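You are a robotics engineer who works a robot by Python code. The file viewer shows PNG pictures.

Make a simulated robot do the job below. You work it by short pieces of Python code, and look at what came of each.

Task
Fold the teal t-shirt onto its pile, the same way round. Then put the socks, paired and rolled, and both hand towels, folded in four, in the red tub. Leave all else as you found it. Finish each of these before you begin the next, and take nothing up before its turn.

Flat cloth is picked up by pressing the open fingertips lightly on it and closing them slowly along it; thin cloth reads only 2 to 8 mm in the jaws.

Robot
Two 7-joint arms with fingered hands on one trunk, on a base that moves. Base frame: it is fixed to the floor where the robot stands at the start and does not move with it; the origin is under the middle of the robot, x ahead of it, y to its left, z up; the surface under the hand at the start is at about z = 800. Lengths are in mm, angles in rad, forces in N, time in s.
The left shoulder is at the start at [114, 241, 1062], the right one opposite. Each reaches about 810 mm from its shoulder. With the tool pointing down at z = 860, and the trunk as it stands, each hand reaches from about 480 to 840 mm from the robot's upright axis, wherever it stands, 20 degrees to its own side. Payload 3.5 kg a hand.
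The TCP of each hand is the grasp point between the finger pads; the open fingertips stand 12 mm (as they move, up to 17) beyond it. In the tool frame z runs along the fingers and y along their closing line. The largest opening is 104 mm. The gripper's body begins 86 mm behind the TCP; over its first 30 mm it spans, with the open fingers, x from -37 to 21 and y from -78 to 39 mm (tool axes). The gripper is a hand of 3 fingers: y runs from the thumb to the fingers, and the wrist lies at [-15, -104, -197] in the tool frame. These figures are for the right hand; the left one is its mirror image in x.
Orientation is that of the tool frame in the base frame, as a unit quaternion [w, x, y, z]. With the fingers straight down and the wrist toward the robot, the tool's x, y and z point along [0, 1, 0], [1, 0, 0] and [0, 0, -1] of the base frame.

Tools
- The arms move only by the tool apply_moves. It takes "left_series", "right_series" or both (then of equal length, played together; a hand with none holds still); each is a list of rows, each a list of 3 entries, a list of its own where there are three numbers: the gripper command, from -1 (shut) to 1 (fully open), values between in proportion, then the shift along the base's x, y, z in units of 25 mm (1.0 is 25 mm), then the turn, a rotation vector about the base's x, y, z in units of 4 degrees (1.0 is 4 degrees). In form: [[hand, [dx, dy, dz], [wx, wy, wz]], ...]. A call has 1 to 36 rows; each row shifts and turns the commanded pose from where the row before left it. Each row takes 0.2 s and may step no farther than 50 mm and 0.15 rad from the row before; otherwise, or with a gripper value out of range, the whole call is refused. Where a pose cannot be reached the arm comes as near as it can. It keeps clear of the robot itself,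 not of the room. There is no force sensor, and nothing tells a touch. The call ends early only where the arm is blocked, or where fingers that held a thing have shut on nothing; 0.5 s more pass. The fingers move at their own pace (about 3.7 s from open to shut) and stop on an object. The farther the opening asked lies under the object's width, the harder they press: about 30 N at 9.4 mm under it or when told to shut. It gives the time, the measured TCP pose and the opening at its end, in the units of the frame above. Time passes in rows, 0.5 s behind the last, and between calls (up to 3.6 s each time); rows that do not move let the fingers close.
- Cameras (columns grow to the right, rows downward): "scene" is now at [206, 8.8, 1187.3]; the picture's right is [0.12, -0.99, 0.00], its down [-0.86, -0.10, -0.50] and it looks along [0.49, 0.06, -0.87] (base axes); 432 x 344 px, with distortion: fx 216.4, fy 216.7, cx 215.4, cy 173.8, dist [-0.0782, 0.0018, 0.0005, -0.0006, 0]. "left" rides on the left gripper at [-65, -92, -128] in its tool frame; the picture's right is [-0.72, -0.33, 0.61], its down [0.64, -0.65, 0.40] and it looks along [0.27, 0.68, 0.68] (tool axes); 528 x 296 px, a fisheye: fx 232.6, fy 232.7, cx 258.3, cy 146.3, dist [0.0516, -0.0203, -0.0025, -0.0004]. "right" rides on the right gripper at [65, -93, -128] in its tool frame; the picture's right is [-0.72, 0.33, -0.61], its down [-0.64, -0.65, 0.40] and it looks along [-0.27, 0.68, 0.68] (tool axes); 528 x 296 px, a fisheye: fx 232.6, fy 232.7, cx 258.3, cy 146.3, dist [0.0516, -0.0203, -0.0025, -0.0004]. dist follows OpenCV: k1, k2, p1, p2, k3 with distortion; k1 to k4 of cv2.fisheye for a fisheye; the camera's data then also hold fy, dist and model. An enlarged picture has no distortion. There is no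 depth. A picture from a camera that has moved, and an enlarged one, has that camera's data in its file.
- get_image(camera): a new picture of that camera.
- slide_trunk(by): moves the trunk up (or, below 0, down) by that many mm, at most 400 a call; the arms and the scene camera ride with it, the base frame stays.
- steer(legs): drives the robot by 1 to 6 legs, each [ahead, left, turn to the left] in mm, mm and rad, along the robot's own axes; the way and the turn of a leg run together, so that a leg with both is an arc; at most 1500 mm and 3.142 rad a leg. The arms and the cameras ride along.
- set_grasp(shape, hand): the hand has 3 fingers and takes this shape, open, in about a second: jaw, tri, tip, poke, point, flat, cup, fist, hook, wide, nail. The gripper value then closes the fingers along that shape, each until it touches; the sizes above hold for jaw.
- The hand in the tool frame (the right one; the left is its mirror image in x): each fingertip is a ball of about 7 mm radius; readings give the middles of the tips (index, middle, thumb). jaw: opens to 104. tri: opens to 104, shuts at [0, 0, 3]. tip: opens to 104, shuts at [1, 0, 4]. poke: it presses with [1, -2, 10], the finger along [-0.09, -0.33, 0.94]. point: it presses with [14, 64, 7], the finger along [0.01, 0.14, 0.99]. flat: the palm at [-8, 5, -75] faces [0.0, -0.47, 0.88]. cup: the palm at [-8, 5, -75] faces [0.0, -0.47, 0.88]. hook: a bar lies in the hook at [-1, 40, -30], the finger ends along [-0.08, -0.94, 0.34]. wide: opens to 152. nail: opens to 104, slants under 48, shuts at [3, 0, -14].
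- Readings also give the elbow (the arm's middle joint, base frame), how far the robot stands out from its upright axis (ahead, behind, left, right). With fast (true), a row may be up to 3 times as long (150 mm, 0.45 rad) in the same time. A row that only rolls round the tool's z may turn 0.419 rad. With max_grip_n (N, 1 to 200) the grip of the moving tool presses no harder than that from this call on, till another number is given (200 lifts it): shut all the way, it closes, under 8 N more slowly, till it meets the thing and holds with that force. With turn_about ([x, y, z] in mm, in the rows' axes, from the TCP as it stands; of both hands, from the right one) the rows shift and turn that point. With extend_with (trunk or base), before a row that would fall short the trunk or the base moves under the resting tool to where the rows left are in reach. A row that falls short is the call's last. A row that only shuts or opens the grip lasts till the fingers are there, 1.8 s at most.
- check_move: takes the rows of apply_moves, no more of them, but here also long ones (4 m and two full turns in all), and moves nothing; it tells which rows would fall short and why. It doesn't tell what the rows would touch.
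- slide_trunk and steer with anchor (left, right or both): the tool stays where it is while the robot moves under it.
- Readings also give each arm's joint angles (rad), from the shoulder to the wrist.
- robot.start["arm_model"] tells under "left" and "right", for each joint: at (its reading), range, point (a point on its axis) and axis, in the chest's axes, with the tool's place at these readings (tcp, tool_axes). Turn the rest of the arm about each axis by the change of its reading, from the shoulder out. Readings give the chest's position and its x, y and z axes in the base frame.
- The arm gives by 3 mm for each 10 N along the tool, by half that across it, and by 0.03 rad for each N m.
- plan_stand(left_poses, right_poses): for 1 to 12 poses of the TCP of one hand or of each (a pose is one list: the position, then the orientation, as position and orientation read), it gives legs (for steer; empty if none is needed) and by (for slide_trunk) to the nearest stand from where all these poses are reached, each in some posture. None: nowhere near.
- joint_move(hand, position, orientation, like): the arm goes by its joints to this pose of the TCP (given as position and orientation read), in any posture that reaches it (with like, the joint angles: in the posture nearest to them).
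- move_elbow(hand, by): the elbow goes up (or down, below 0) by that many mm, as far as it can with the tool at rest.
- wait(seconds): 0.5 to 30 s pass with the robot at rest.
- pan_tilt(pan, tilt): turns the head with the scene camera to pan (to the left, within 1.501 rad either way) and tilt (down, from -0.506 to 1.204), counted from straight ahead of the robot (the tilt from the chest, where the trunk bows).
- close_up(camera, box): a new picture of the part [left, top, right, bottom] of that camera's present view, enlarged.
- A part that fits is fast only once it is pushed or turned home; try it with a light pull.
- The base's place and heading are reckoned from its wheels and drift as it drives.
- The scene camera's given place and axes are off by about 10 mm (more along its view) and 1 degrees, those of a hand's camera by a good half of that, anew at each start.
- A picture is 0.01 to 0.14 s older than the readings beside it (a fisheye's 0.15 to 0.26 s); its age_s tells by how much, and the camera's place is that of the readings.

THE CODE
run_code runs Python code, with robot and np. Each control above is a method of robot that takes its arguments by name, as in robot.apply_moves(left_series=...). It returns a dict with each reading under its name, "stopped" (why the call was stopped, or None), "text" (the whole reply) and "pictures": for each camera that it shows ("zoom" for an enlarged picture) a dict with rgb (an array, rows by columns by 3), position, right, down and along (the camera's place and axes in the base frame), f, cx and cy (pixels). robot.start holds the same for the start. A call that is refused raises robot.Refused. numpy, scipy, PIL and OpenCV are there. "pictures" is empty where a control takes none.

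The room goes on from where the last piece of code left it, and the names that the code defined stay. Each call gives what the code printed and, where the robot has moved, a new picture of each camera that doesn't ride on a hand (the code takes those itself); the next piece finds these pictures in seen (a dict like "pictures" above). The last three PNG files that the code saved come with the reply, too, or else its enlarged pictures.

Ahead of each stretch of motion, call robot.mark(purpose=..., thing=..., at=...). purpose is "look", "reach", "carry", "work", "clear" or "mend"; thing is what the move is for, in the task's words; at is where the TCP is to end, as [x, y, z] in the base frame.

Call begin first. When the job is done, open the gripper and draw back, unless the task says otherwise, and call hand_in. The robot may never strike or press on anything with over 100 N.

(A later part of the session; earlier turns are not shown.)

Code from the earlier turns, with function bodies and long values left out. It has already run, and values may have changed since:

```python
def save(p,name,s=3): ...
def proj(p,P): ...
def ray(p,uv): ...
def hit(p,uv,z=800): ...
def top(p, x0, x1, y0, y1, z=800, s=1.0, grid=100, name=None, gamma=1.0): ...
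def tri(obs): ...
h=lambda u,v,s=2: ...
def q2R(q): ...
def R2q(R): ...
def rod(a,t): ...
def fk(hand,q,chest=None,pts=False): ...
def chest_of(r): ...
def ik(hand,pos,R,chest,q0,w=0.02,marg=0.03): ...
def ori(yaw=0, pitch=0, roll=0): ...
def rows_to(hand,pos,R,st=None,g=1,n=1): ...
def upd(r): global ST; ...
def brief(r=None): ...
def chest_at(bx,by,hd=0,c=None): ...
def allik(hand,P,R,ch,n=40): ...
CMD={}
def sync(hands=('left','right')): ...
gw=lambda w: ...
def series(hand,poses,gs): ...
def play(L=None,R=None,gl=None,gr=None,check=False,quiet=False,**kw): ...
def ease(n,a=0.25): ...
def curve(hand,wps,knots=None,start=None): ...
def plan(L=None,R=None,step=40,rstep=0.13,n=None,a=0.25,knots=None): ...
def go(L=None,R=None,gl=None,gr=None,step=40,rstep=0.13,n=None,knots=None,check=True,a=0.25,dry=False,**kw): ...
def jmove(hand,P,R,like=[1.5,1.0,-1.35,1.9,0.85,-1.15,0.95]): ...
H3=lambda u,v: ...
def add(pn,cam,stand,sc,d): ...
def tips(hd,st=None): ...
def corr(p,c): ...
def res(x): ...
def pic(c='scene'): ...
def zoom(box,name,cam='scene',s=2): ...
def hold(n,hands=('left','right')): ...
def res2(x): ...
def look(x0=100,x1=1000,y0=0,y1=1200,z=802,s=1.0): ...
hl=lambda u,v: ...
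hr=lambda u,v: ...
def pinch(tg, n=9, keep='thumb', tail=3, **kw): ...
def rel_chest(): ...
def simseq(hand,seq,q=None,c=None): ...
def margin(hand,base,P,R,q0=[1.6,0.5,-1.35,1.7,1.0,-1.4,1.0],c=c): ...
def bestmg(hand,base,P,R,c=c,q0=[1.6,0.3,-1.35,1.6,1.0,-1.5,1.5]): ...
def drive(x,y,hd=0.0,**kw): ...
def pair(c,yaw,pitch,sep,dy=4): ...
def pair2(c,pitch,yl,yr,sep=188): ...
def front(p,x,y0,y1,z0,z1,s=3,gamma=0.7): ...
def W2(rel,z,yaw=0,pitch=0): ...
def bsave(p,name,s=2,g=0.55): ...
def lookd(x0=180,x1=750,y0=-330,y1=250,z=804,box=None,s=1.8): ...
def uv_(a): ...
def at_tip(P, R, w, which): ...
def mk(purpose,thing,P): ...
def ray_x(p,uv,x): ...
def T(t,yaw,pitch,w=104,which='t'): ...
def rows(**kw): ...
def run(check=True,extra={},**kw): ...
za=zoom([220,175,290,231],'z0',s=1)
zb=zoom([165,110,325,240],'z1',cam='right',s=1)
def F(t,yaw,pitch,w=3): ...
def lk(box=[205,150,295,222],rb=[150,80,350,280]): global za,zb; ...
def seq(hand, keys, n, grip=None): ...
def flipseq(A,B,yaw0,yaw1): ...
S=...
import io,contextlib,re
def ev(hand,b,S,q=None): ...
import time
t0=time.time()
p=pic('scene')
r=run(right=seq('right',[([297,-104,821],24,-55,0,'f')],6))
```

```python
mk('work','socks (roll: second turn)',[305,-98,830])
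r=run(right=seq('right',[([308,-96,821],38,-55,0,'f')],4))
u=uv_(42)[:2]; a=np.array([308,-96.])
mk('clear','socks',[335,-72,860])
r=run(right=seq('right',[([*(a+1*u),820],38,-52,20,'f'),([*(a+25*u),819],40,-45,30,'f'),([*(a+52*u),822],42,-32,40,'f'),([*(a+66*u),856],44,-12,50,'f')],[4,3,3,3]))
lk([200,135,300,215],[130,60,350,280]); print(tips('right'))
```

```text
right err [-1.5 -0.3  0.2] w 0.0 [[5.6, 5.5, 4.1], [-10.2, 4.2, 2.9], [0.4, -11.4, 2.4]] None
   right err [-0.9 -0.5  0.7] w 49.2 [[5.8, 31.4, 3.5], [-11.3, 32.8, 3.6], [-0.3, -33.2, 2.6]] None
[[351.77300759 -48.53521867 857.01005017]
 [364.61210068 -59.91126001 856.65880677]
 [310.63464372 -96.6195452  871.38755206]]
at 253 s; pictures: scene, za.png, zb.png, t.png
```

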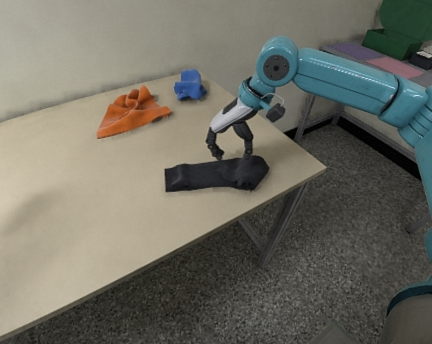

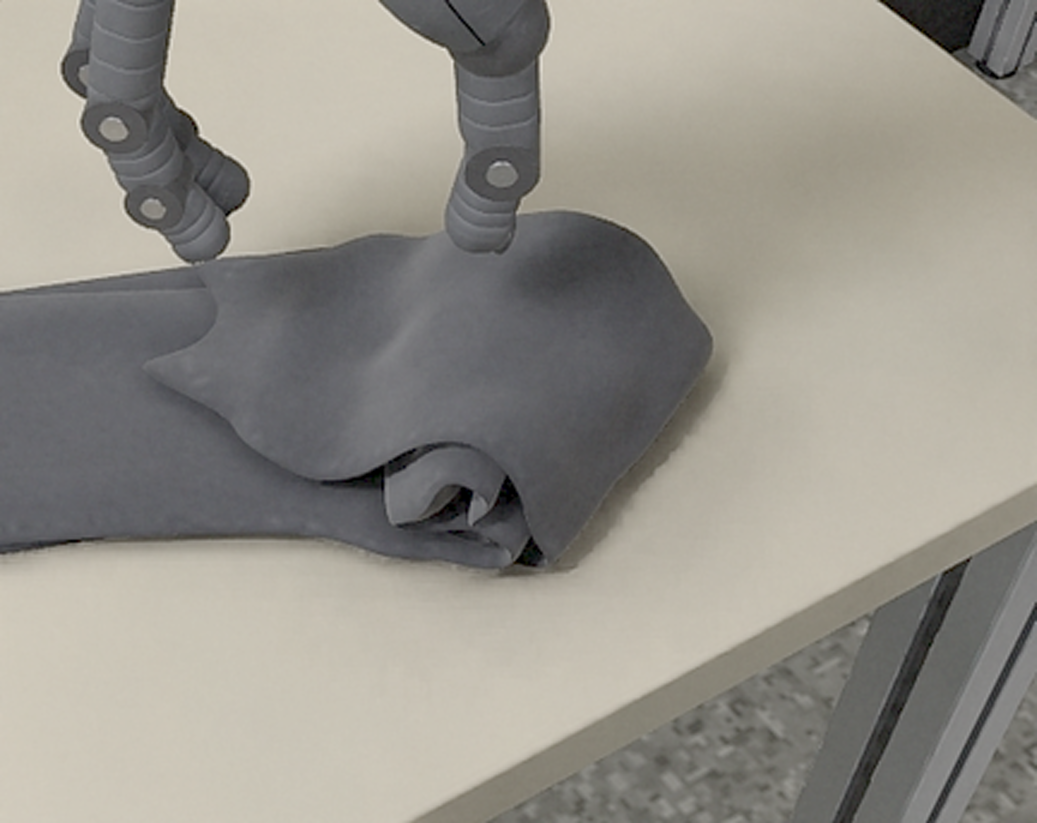

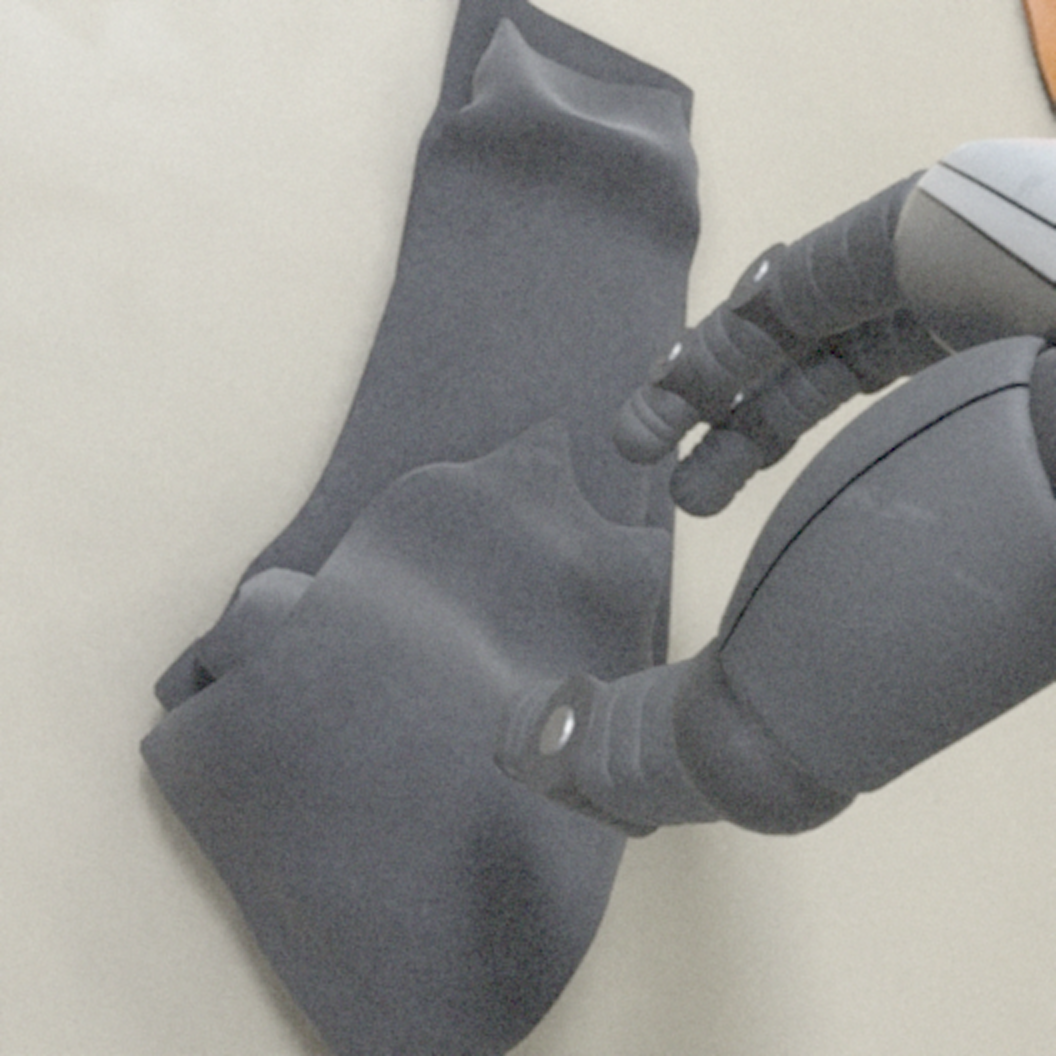

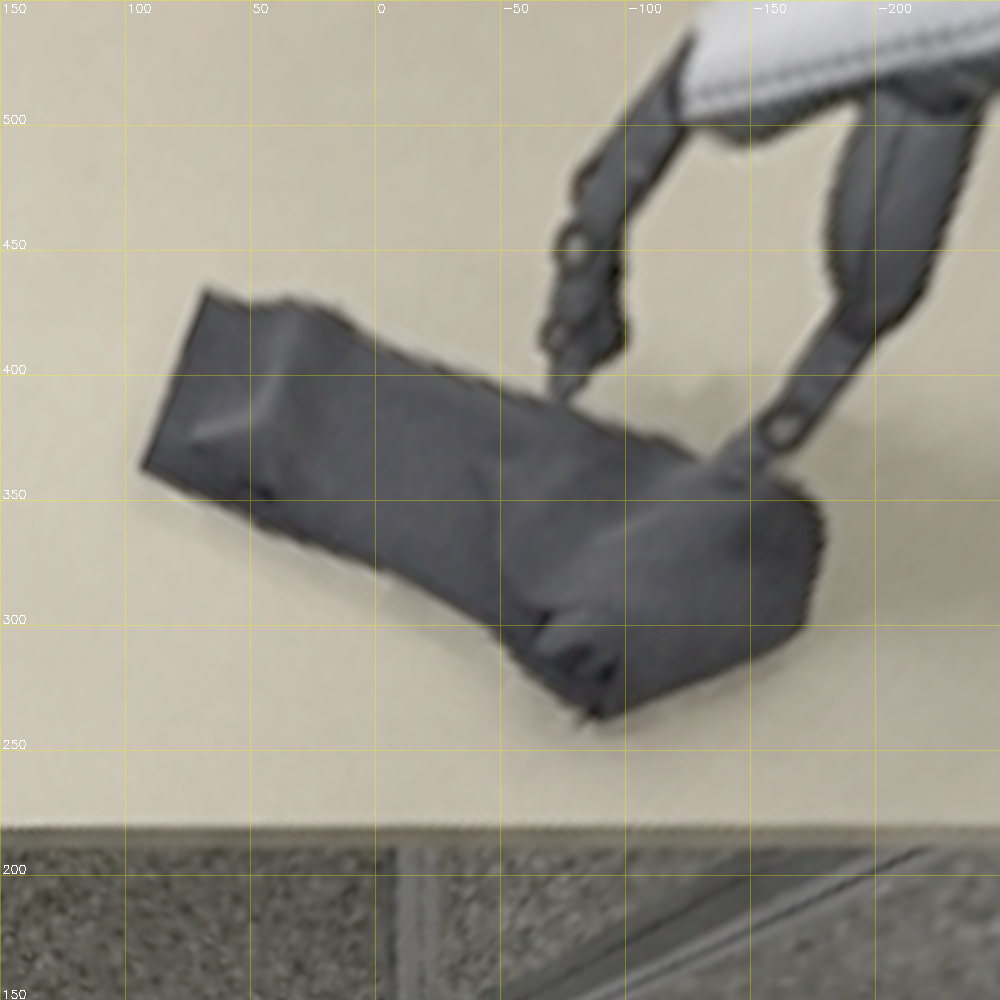

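```python
def t2(a,b): 
    o=tri([(za,(a[0]/2.4,a[1]/2.4)),(zb,(b[0]/2,b[1]/2))]); print(a,b,o[0],o[1]); return o[0]
t2((545,565),(142,745)); t2((145,365),(560,420)); t2((445,442),(315,575)); t2((203,263),(668,532)); t2((215,315),(600,520)); t2((245,450),(410,472))
for uv,z in [((712,345),812),((712,345),820),((635,465),805),((635,465),812),((560,212),835),((400,320),825),((400,320),835)]:
    print(uv,z,np.round(hit(za,(uv[0]/2.4,uv[1]/2.4),z)[0]))
for uv,z in [((240,900),812),((240,900),820),((450,620),825),((450,620),835)]:
    print('b',uv,z,np.round(hit(zb,(uv[0]/2,uv[1]/2),z)[0]))
```

```text
(545, 565) (142, 745) [260.7 -87.5 804. ] [2. 2.]
(145, 365) (560, 420) [358.  -35.9 812.8] [1.6 1.6]
(445, 442) (315, 575) [283.4 -65.9 841.9] [5.9 5.9]
(203, 263) (668, 532) [382.5 -68.1 812.6] [1.8 1.8]
(215, 315) (600, 520) [365.3 -61.6 810.6] [1.1 1.1]
(245, 450) (410, 472) [319.9 -42.9 812. ] [0.1 0.1]
(712, 345) 812 [ 290. -164.  812.]
(712, 345) 820 [ 285. -158.  820.]
(635, 465) 805 [ 272. -127.  805.]
(635, 465) 812 [ 268. -122.  812.]
(560, 212) 835 [ 331. -143.  835.]
(400, 320) 825 [327. -93. 825.]
(400, 320) 835 [320. -86. 835.]
b (240, 900) 812 [ 274. -117.  812.]
b (240, 900) 820 [ 273. -115.  820.]
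b (450, 620) 825 [318. -76. 825.]
b (450, 620) 835 [314. -76. 835.]
at 253 s; pictures: none, as the robot has not moved
```

```python
def K(o,yaw,th,fi,dy=0):
    # thumb and finger tip centres as (s, height over 800) along yaw from origin o
    u=uv_(yaw)[:2]; d=np.hypot(fi[0]-th[0],fi[1]-th[1]); pit=np.degrees(np.arctan2(fi[1]-th[1]+1,fi[0]-th[0]))
    xy=np.array(o)+u*th[0]+dy*np.array([-u[1],u[0]])
    return ([xy[0],xy[1],800+th[1]],yaw,pit,d-15,'t')
o=(274,-122); yw=46
mk('reach','socks (roll: next turn)',[296,-99,817])
r=run(right=seq('right',[K(o,yw,(-10,52),(79,60)),K(o,yw,(-15,24),(77,34)),K(o,yw,(-15,8),(77,18))],[5,2,3]))
print(tips('right'))
mk('work','socks (roll: next turn)',[318,-76,835])
r=run(right=seq('right',[K(o,yw,(4,8.5),(77,18)),K(o,yw,(17,19),(76,18)),K(o,yw,(31,36),(76,18)),K(o,yw,(49,48),(77,18))],[4,3,4,4]))
print(tips('right'))
lk([200,135,300,215],[130,60,350,280])
```

```text
right err [-1.2 -0.5  0.8] w 77.2 [[6.4, 45.7, 4.2], [-10.6, 46.3, 4.3], [0.1, -47.4, 3.6]] None
[[ 321.25996812  -63.04507892  818.35500012]
 [ 333.91276047  -74.41507028  818.34306912]
 [ 261.51737719 -134.01879738  808.29447736]]
   right err [-0.8 -0.3  0.8] w 25.2 [[5.6, 19.9, 4.7], [-10.6, 20.2, 3.0], [-0.2, -20.5, 3.2]] None
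[[321.79920467 -63.82774137 818.49611341]
 [334.40269871 -74.11039606 819.41205594]
 [307.25329965 -87.17459198 848.68537   ]]
at 259 s; pictures: scene, za.png, zb.png, t.png
```

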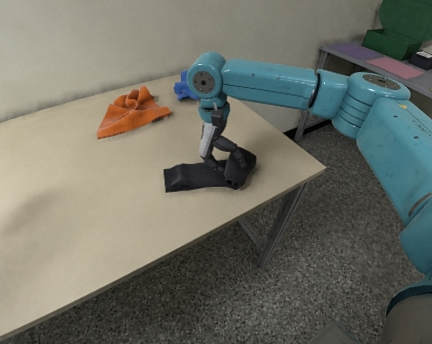

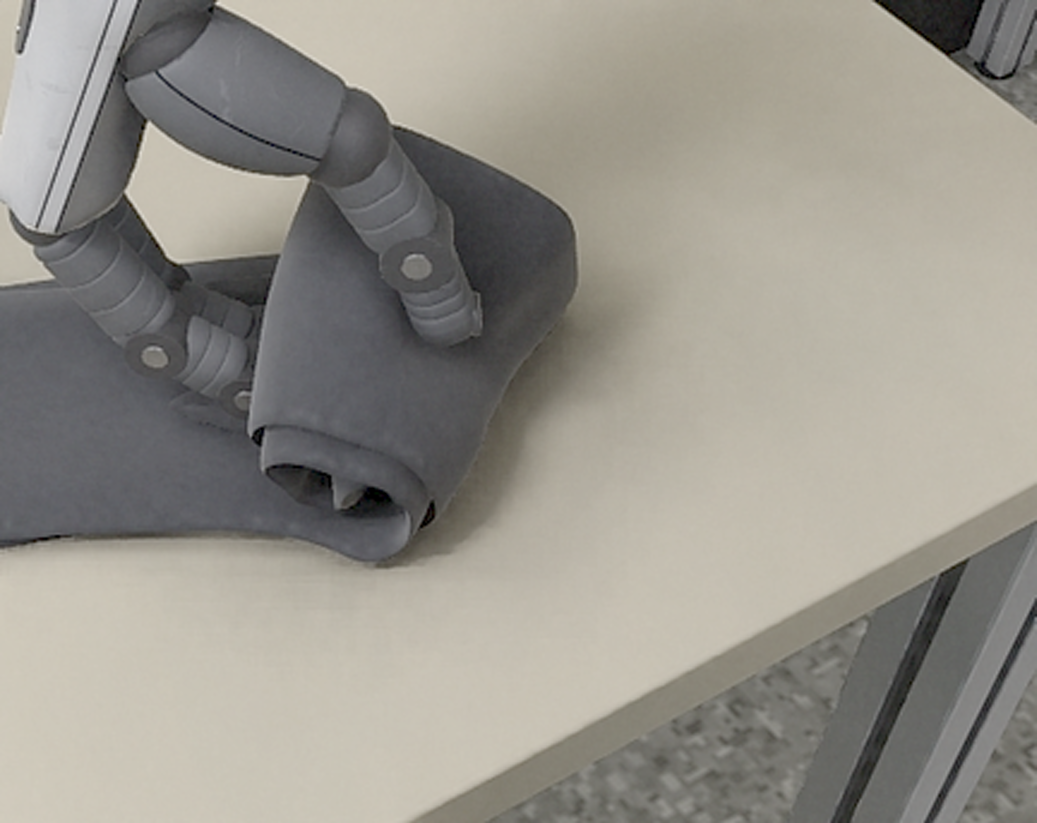

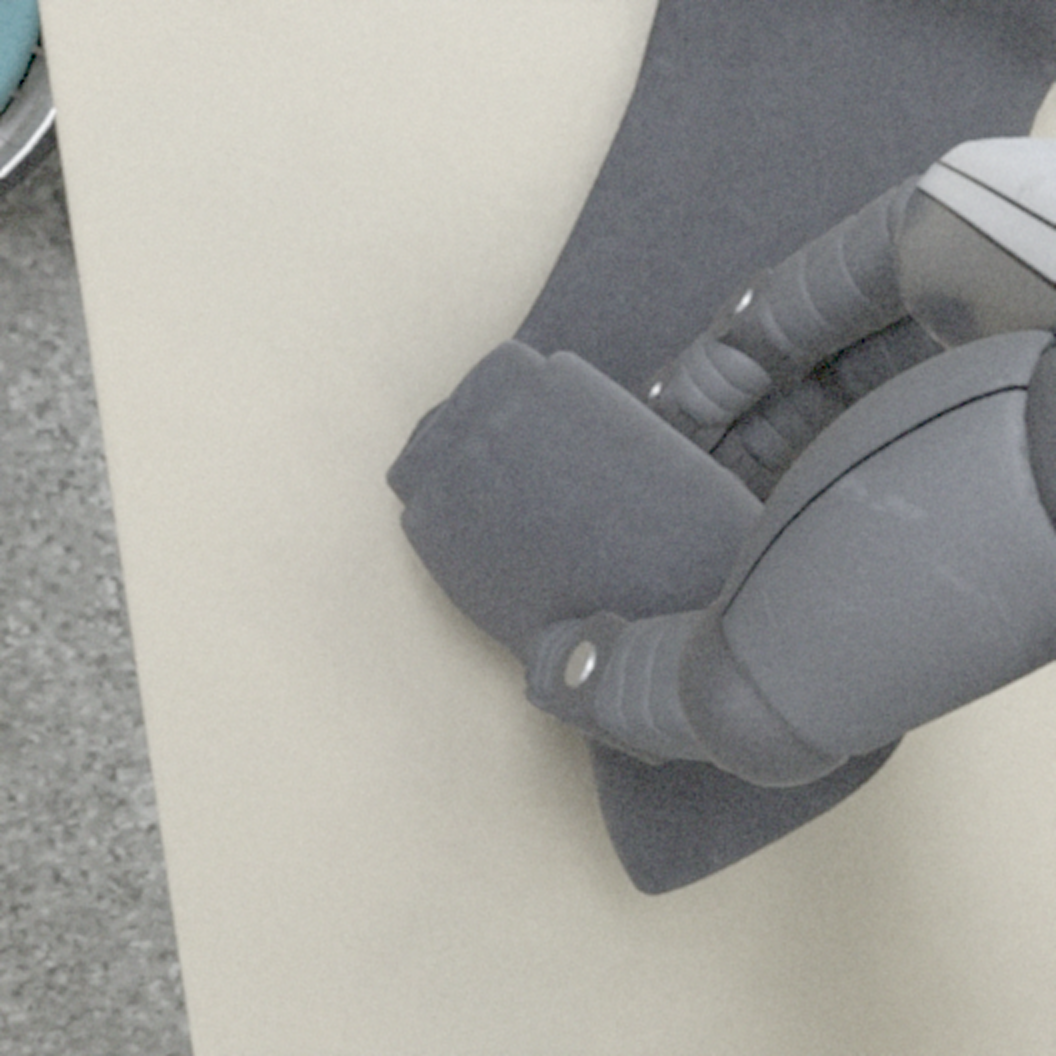

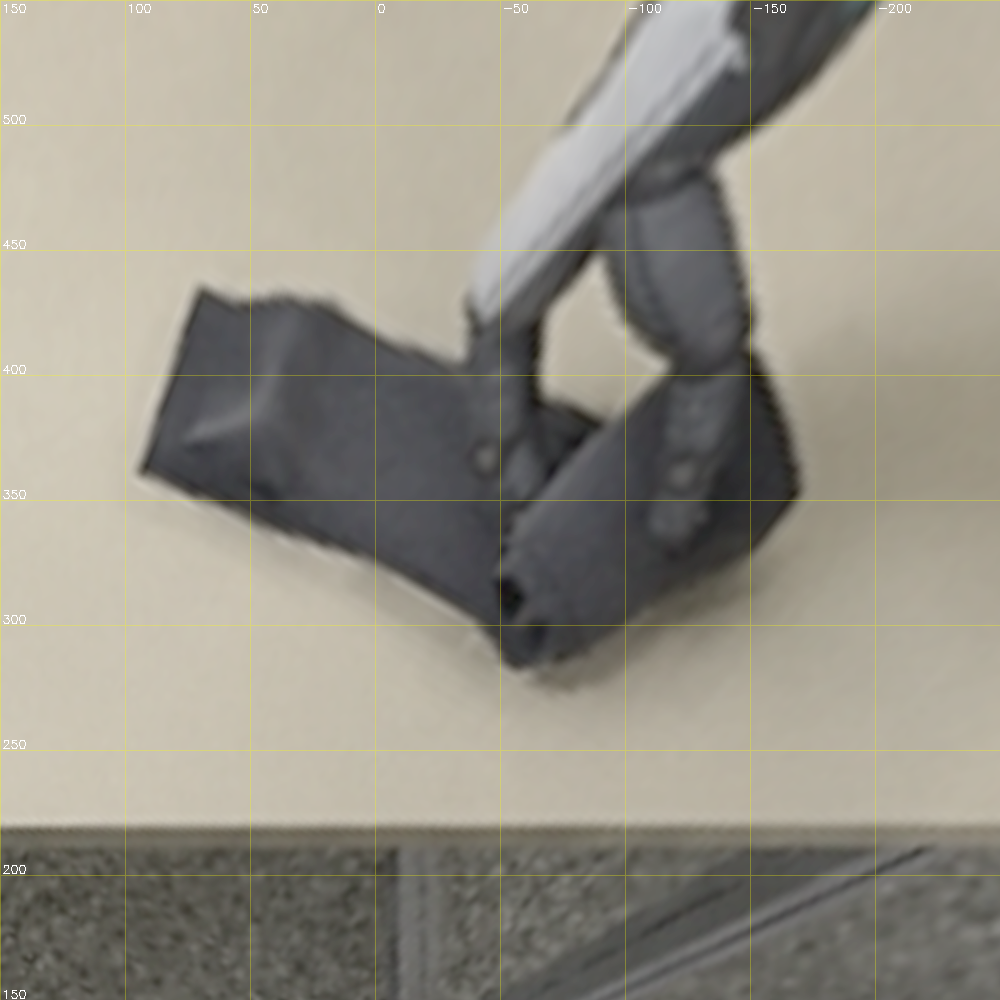

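```python
o2=(307.5,-87); yw=58
mk('work','socks (roll: next turn)',[366,8,838])
ks=[K(o2,yw,(14,51),(50,19)),K(o2,yw,(32,50),(84,22)),K(o2,yw,(58,44),(122,30)),K(o2,yw,(76,36),(145,38))]
ks[0]=(ks[0][0],51)+ks[0][2:]
r=run(right=seq('right',ks,[3,3,3,3]))
print(tips('right'))
lk([185,135,285,215],[130,60,350,280])
```

```text
right err [-1.2  0.1  1.1] w 53.2 [[6.4, 34.1, 4.0], [-10.9, 33.8, 4.4], [-0.5, -34.9, 2.5]] None
[[377.48391543  39.14916042 839.16273155]
 [392.01608737  29.75890107 838.73963824]
 [346.84007198 -23.05281964 837.51090364]]
at 262 s; pictures: scene, za.png, zb.png, t.png
```

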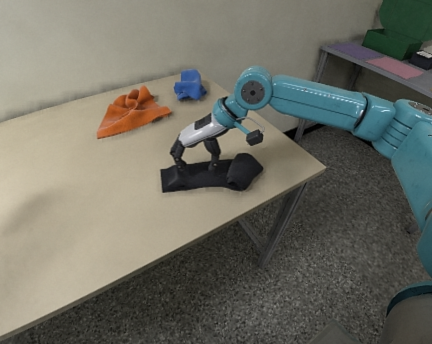

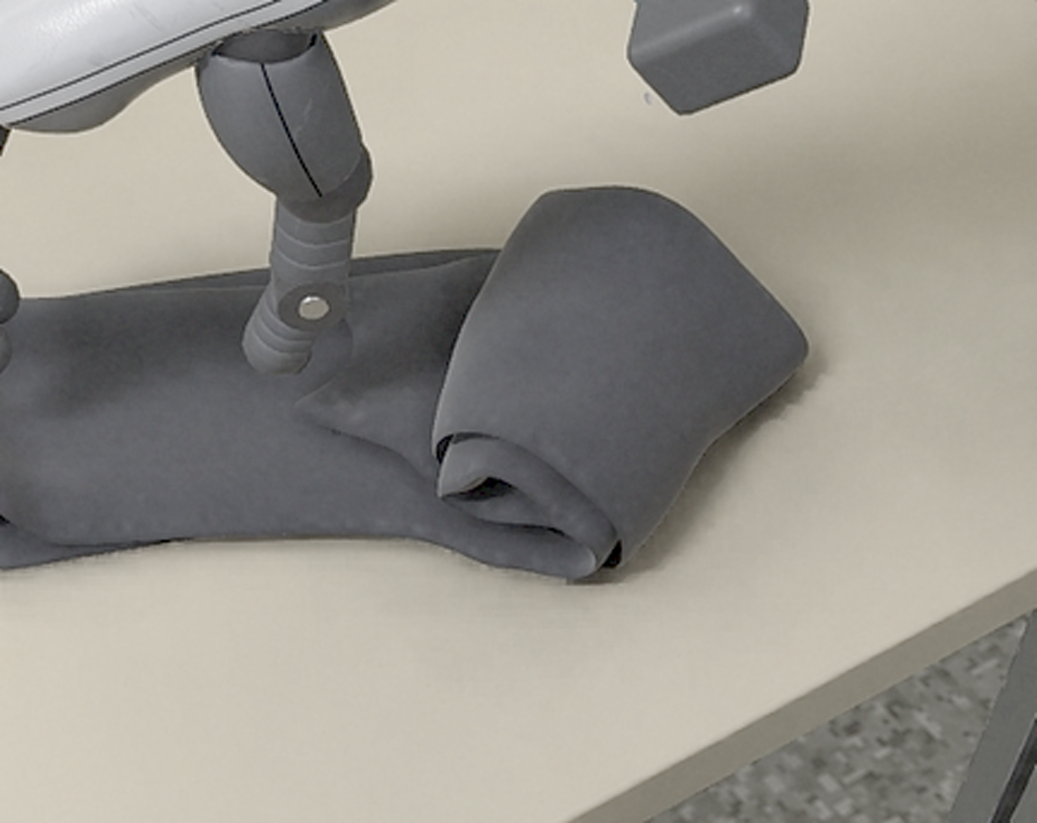

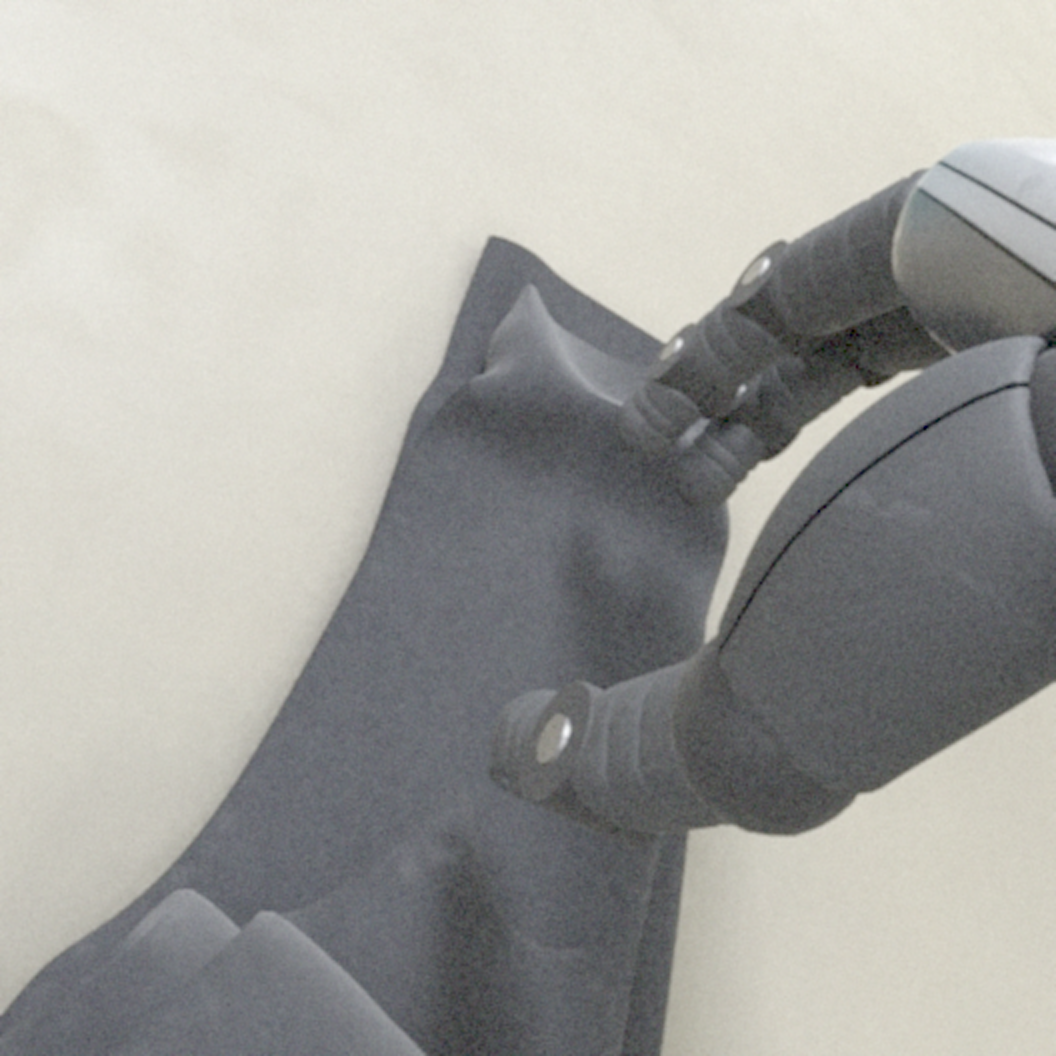

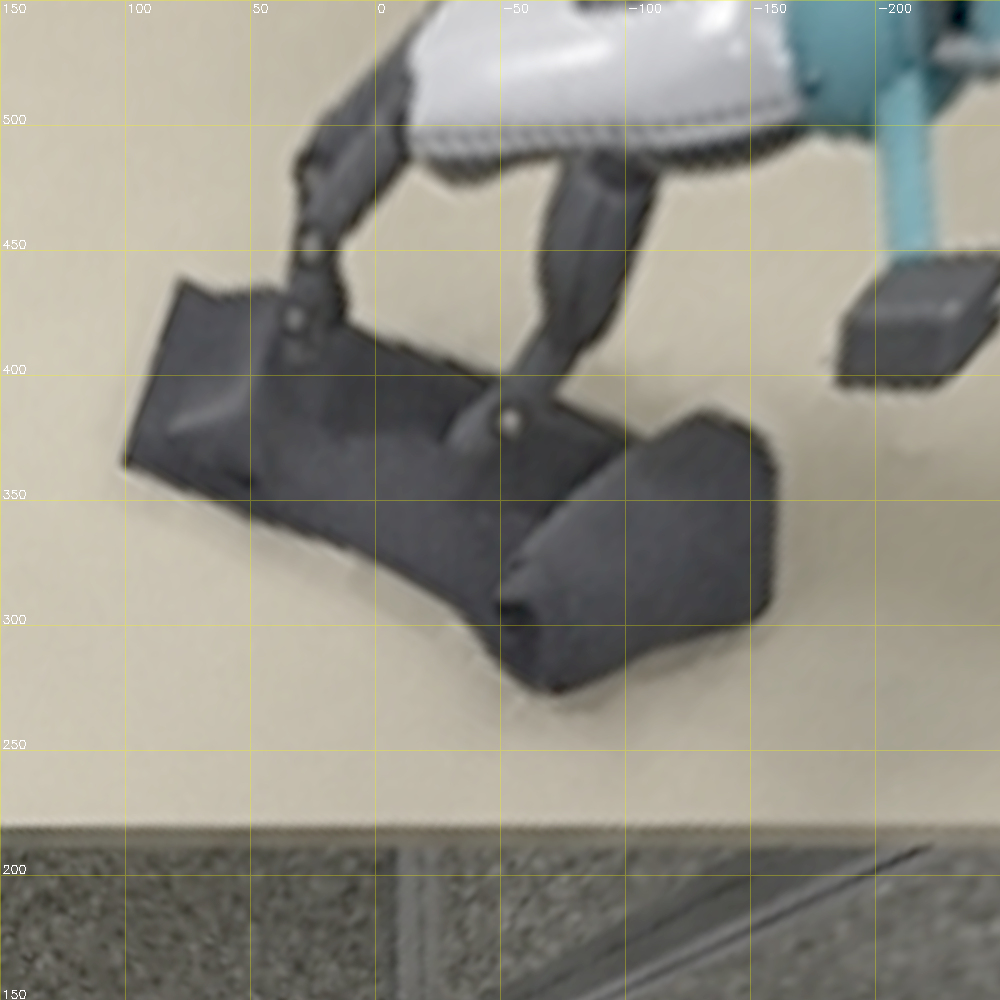

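```python
t2((437,440),(265,912)); t2((445,480),(185,890)); t2((297,405),(440,840))
def hz(uv,zs,p=None,s=2.4):
    p=za if p is None else p
    print(uv,[np.round(hit(p,(uv[0]/s,uv[1]/s),z)[0]).tolist() for z in zs])
hz((620,565),(803,808)); hz((710,445),(805,812)); hz((808,350),(808,815)); hz((545,195),(825,835,845)); hz((470,300),(822,830,838)); hz((630,187),(835,845))
```

```text
(437, 440) (265, 912) [305.6 -40.4 833.3] [2.6 2.6]
(445, 480) (185, 890) [297.  -37.  829.7] [2.7 2.7]
(297, 405) (440, 840) [347.  -31.1 808.2] [1.1 1.1]
(620, 565) [[270.0, -73.0, 803.0], [267.0, -70.0, 808.0]]
(710, 445) [[288.0, -114.0, 805.0], [283.0, -109.0, 812.0]]
(808, 350) [[299.0, -153.0, 808.0], [294.0, -148.0, 815.0]]
(545, 195) [[366.0, -117.0, 825.0], [358.0, -110.0, 835.0], [349.0, -102.0, 845.0]]
(470, 300) [[346.0, -80.0, 822.0], [340.0, -75.0, 830.0], [333.0, -70.0, 838.0]]
(630, 187) [[349.0, -130.0, 835.0], [341.0, -122.0, 845.0]]
at 262 s; pictures: none, as the robot has not moved
```

```python
o=(286,-114); yw=50
mk('reach','socks (roll: next turn)',[304,-92,817])
r=run(right=seq('right',[K(o,56,(70,56),(145,58)),K(o,yw,(-4,56),(78,62)),K(o,yw,(-15,26),(75,36)),K(o,yw,(-15,8),(74,17))],[3,4,2,3]))
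mk('work','socks (roll: next turn)',[345,-40,830])
ks=[K(o,yw,(4,8.5),(74,17)),K(o,yw,(17,19),(73,17)),K(o,yw,(31,35),(73,17)),K(o,yw,(46,44),(73,17)),K(o,yw,(57,44),(77,17))]
r=run(right=seq('right',ks,[4,3,4,3,2]))
o2=np.array(o)+57*uv_(yw)[:2]
ks=[K(o2,54,(10,40),(38,16)),K(o2,57,(24,36),(64,17)),K(o2,60,(40,34),(92,20))]
r=run(right=seq('right',ks,[3,3,3]))
print(tips('right'))
lk([185,135,285,215],[130,60,350,280])
```

```text
right err [-1.1  0.1  1.1] w 76.2 [[6.1, 45.2, 4.0], [-11.4, 44.9, 3.8], [0.3, -44.3, 2.8]] None
   right err [-1.6  0.2  0.4] w 16.0 [[5.3, 13.7, 4.5], [-11.2, 15.1, 2.7], [-0.5, -12.6, 2.1]] None
   right err [-1.   0.2  0.6] w 37.0 [[6.5, 25.8, 4.4], [-11.0, 26.2, 4.5], [-0.7, -26.4, 2.9]] None
[[361.49249821  11.79255369 820.47653412]
 [376.83522147   3.36582772 820.37102284]
 [342.54315674 -35.34198952 834.55443505]]
at 271 s; pictures: scene, za.png, zb.png, t.png
```

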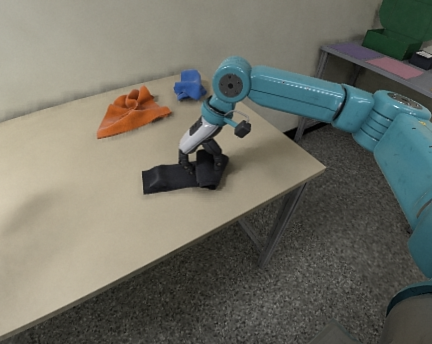

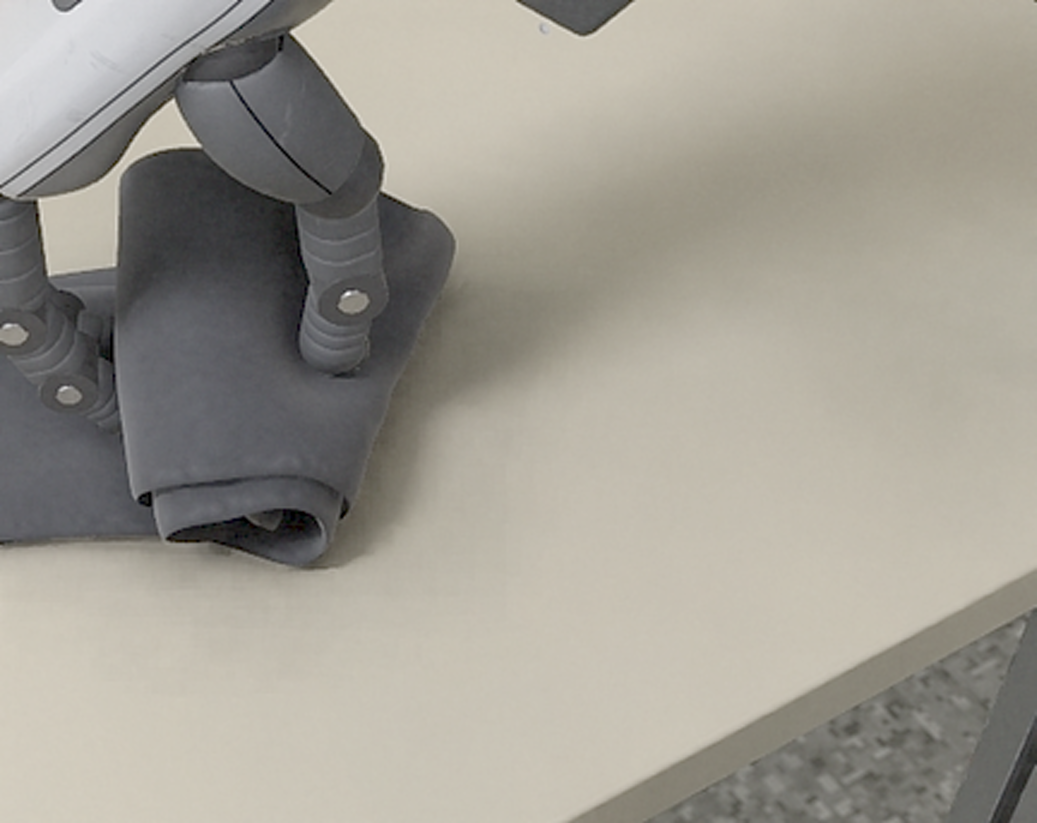

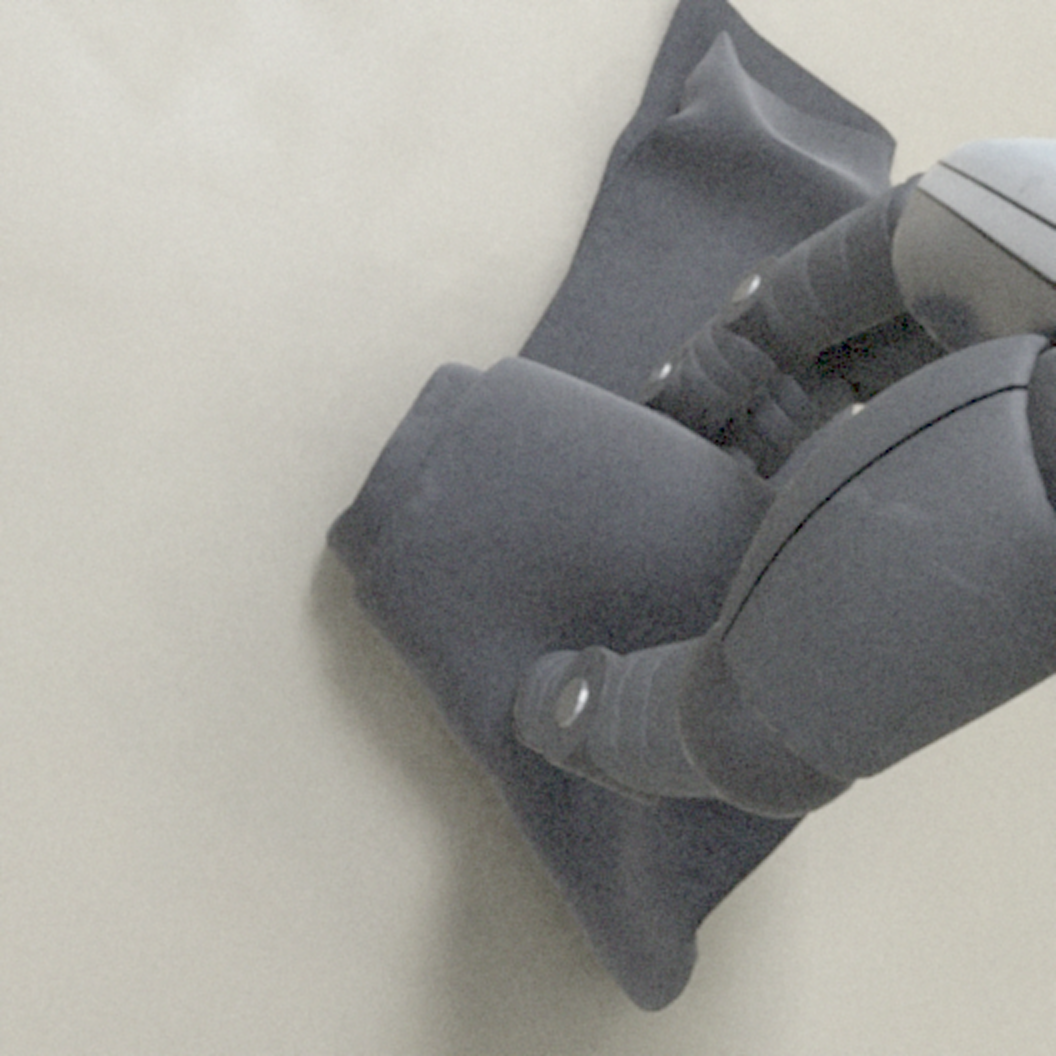

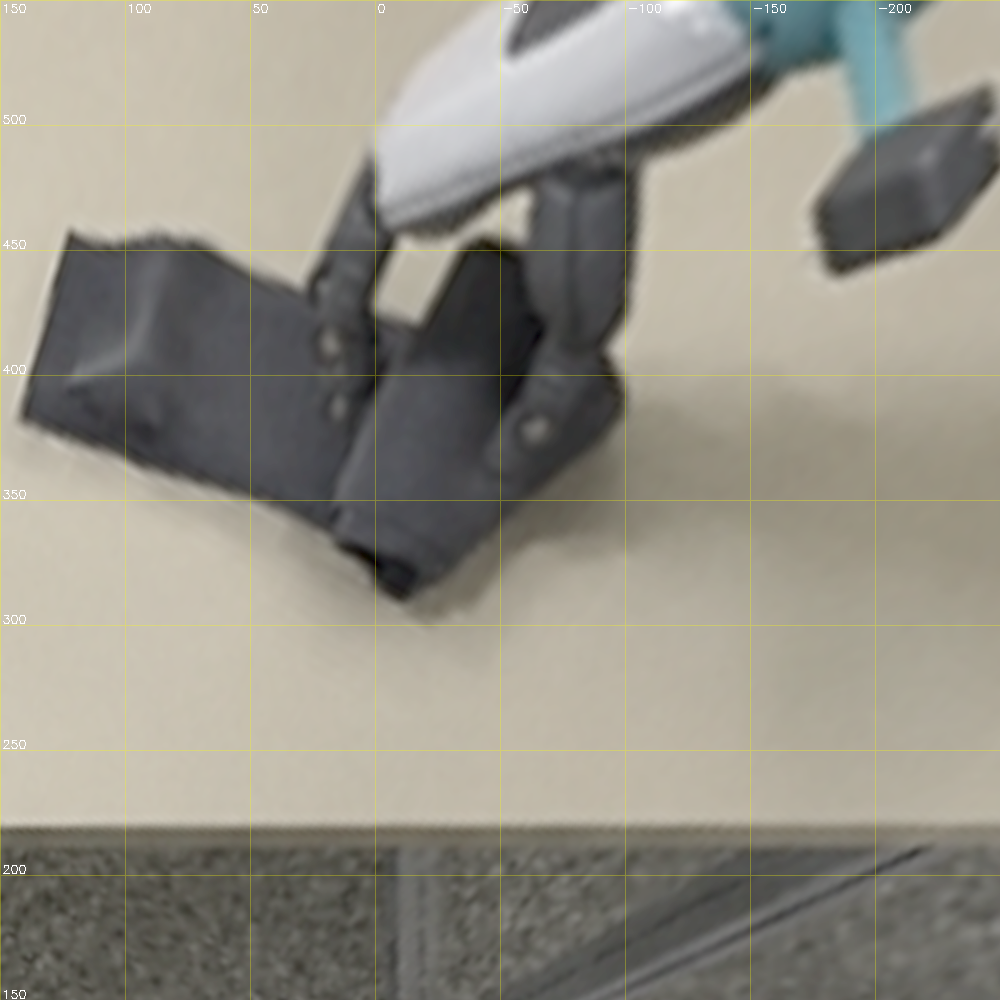

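```python
o3=(342.5,-35.3); yw=65
mk('work','socks (roll: next turn)',[388,60,840])
ks=[K(o3,62,(2,33),(78,23)),K(o3,yw,(22,32),(108,34)),K(o3,yw,(46,31),(132,44))]
r=run(right=seq('right',ks,[5,3,4]))
print(tips('right'))
lk([165,135,265,215],[110,76,330,296])
```

```text
right err [-1.3 -0.1  0.8] w 72.5 [[6.2, 43.7, 3.8], [-11.4, 41.9, 4.2], [0.1, -43.6, 2.7]] None
[[391.49292896  87.06221581 844.90117132]
 [406.71479337  78.06620811 844.17543775]
 [360.46164425   6.23376068 832.11327815]]
at 274 s; pictures: scene, za.png, zb.png, t.png
```

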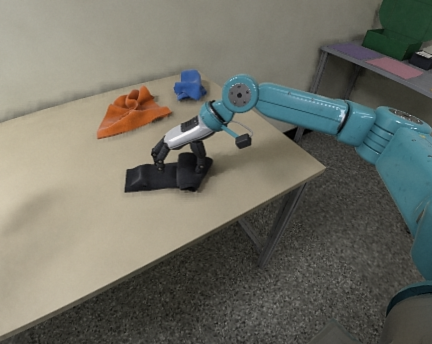

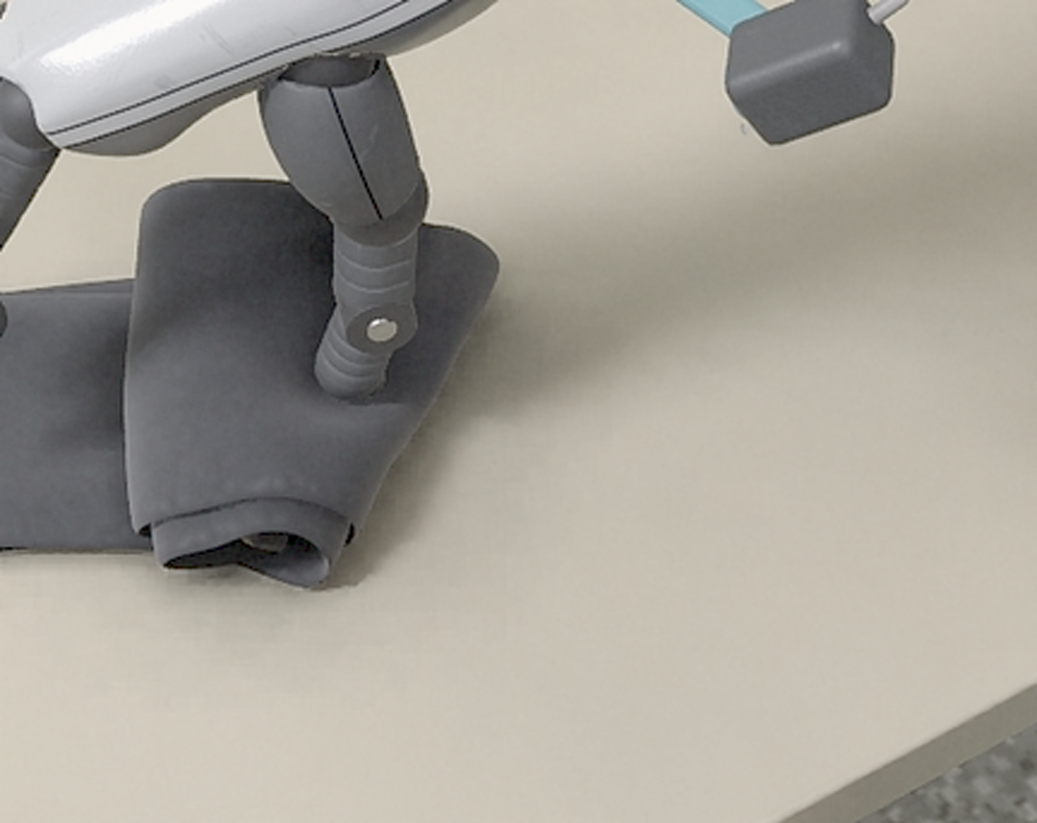

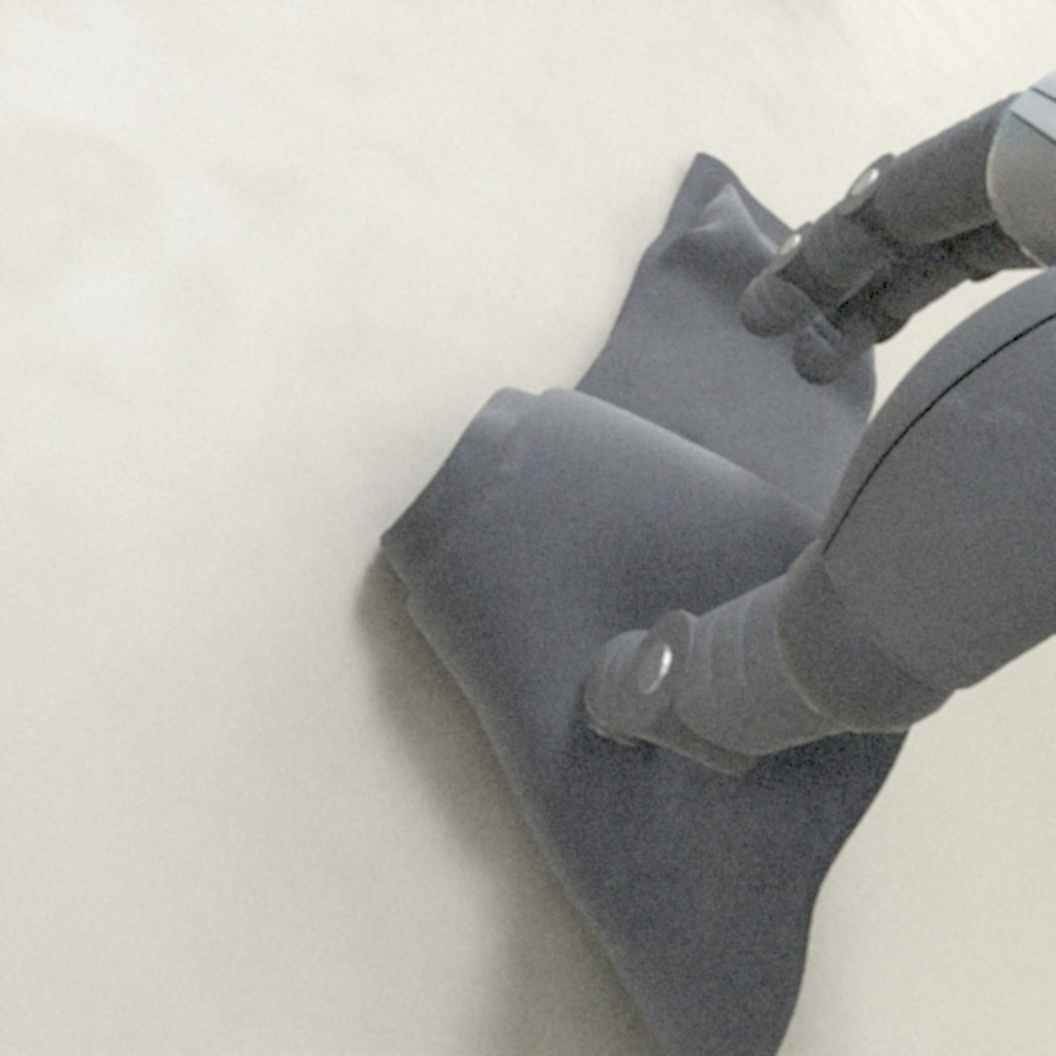

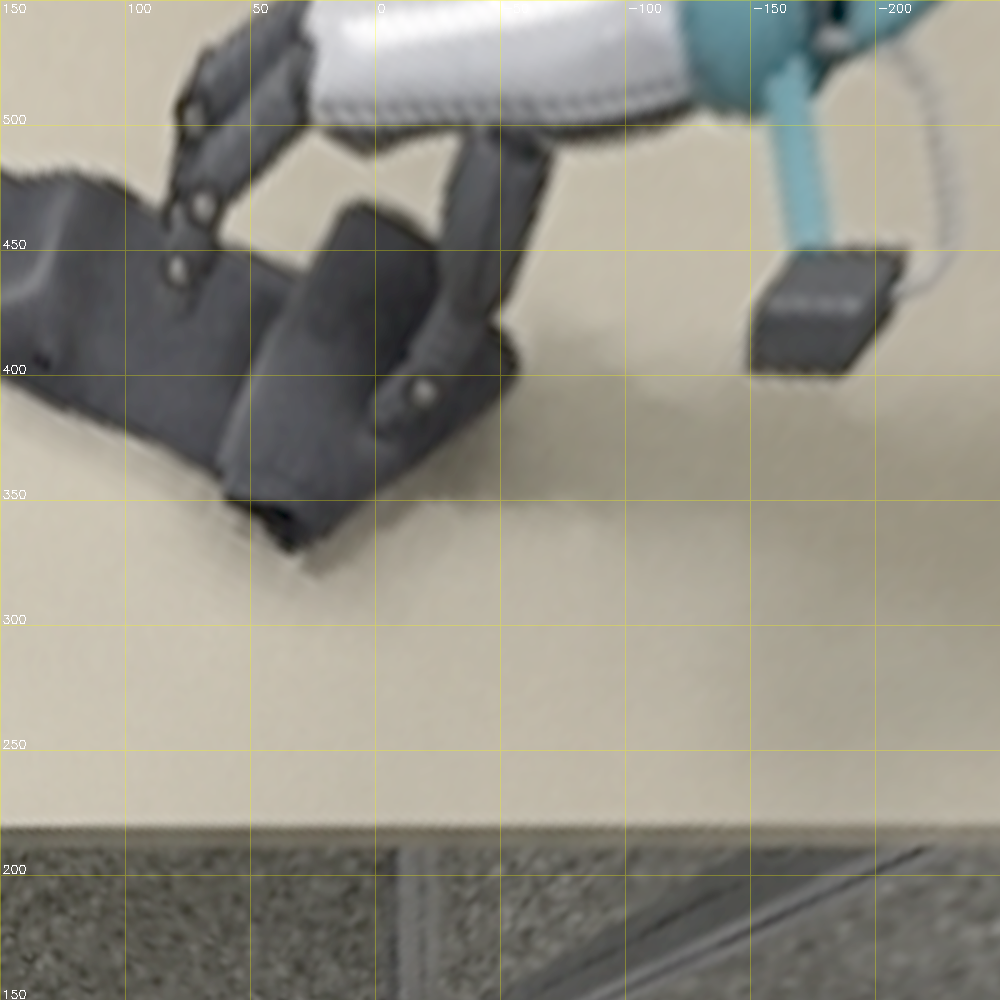

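```python
o4=(360.5,6.2); yw=60
mk('reach','socks (roll: next turn)',[365,15,870])
r=run(right=seq('right',[K(o4,63,(-6,50),(80,62)),K(o4,yw,(-26,58),(52,80))],[2,3]))
def lk(box,rb=[110,76,330,296],x0=230,y0=-130):
    global za,zb
    za=zoom(box,'z0',s=1); zb=zoom(rb,'z1',cam='right',s=1)
    bsave(za,'za',2.4,0.5); bsave(zb,'zb',2.0,0.45)
    p=pic('scene'); top(p,x0,x0+350,y0,y0+400,804,2.5,50,'t',0.6)
lk([130,135,230,215]); print(tips('right'))
```

```text
right err [-1.5  0.1  0.2] w 66.0 [[6.4, 39.7, 4.1], [-10.5, 40.6, 3.4], [0.0, -39.9, 2.9]] None
[[379.14103508  53.87133508 879.72377849]
 [394.09288041  45.97036447 880.68657886]
 [346.22784869 -15.73000786 858.48854307]]
at 275 s; pictures: scene, za.png, zb.png, t.png
```

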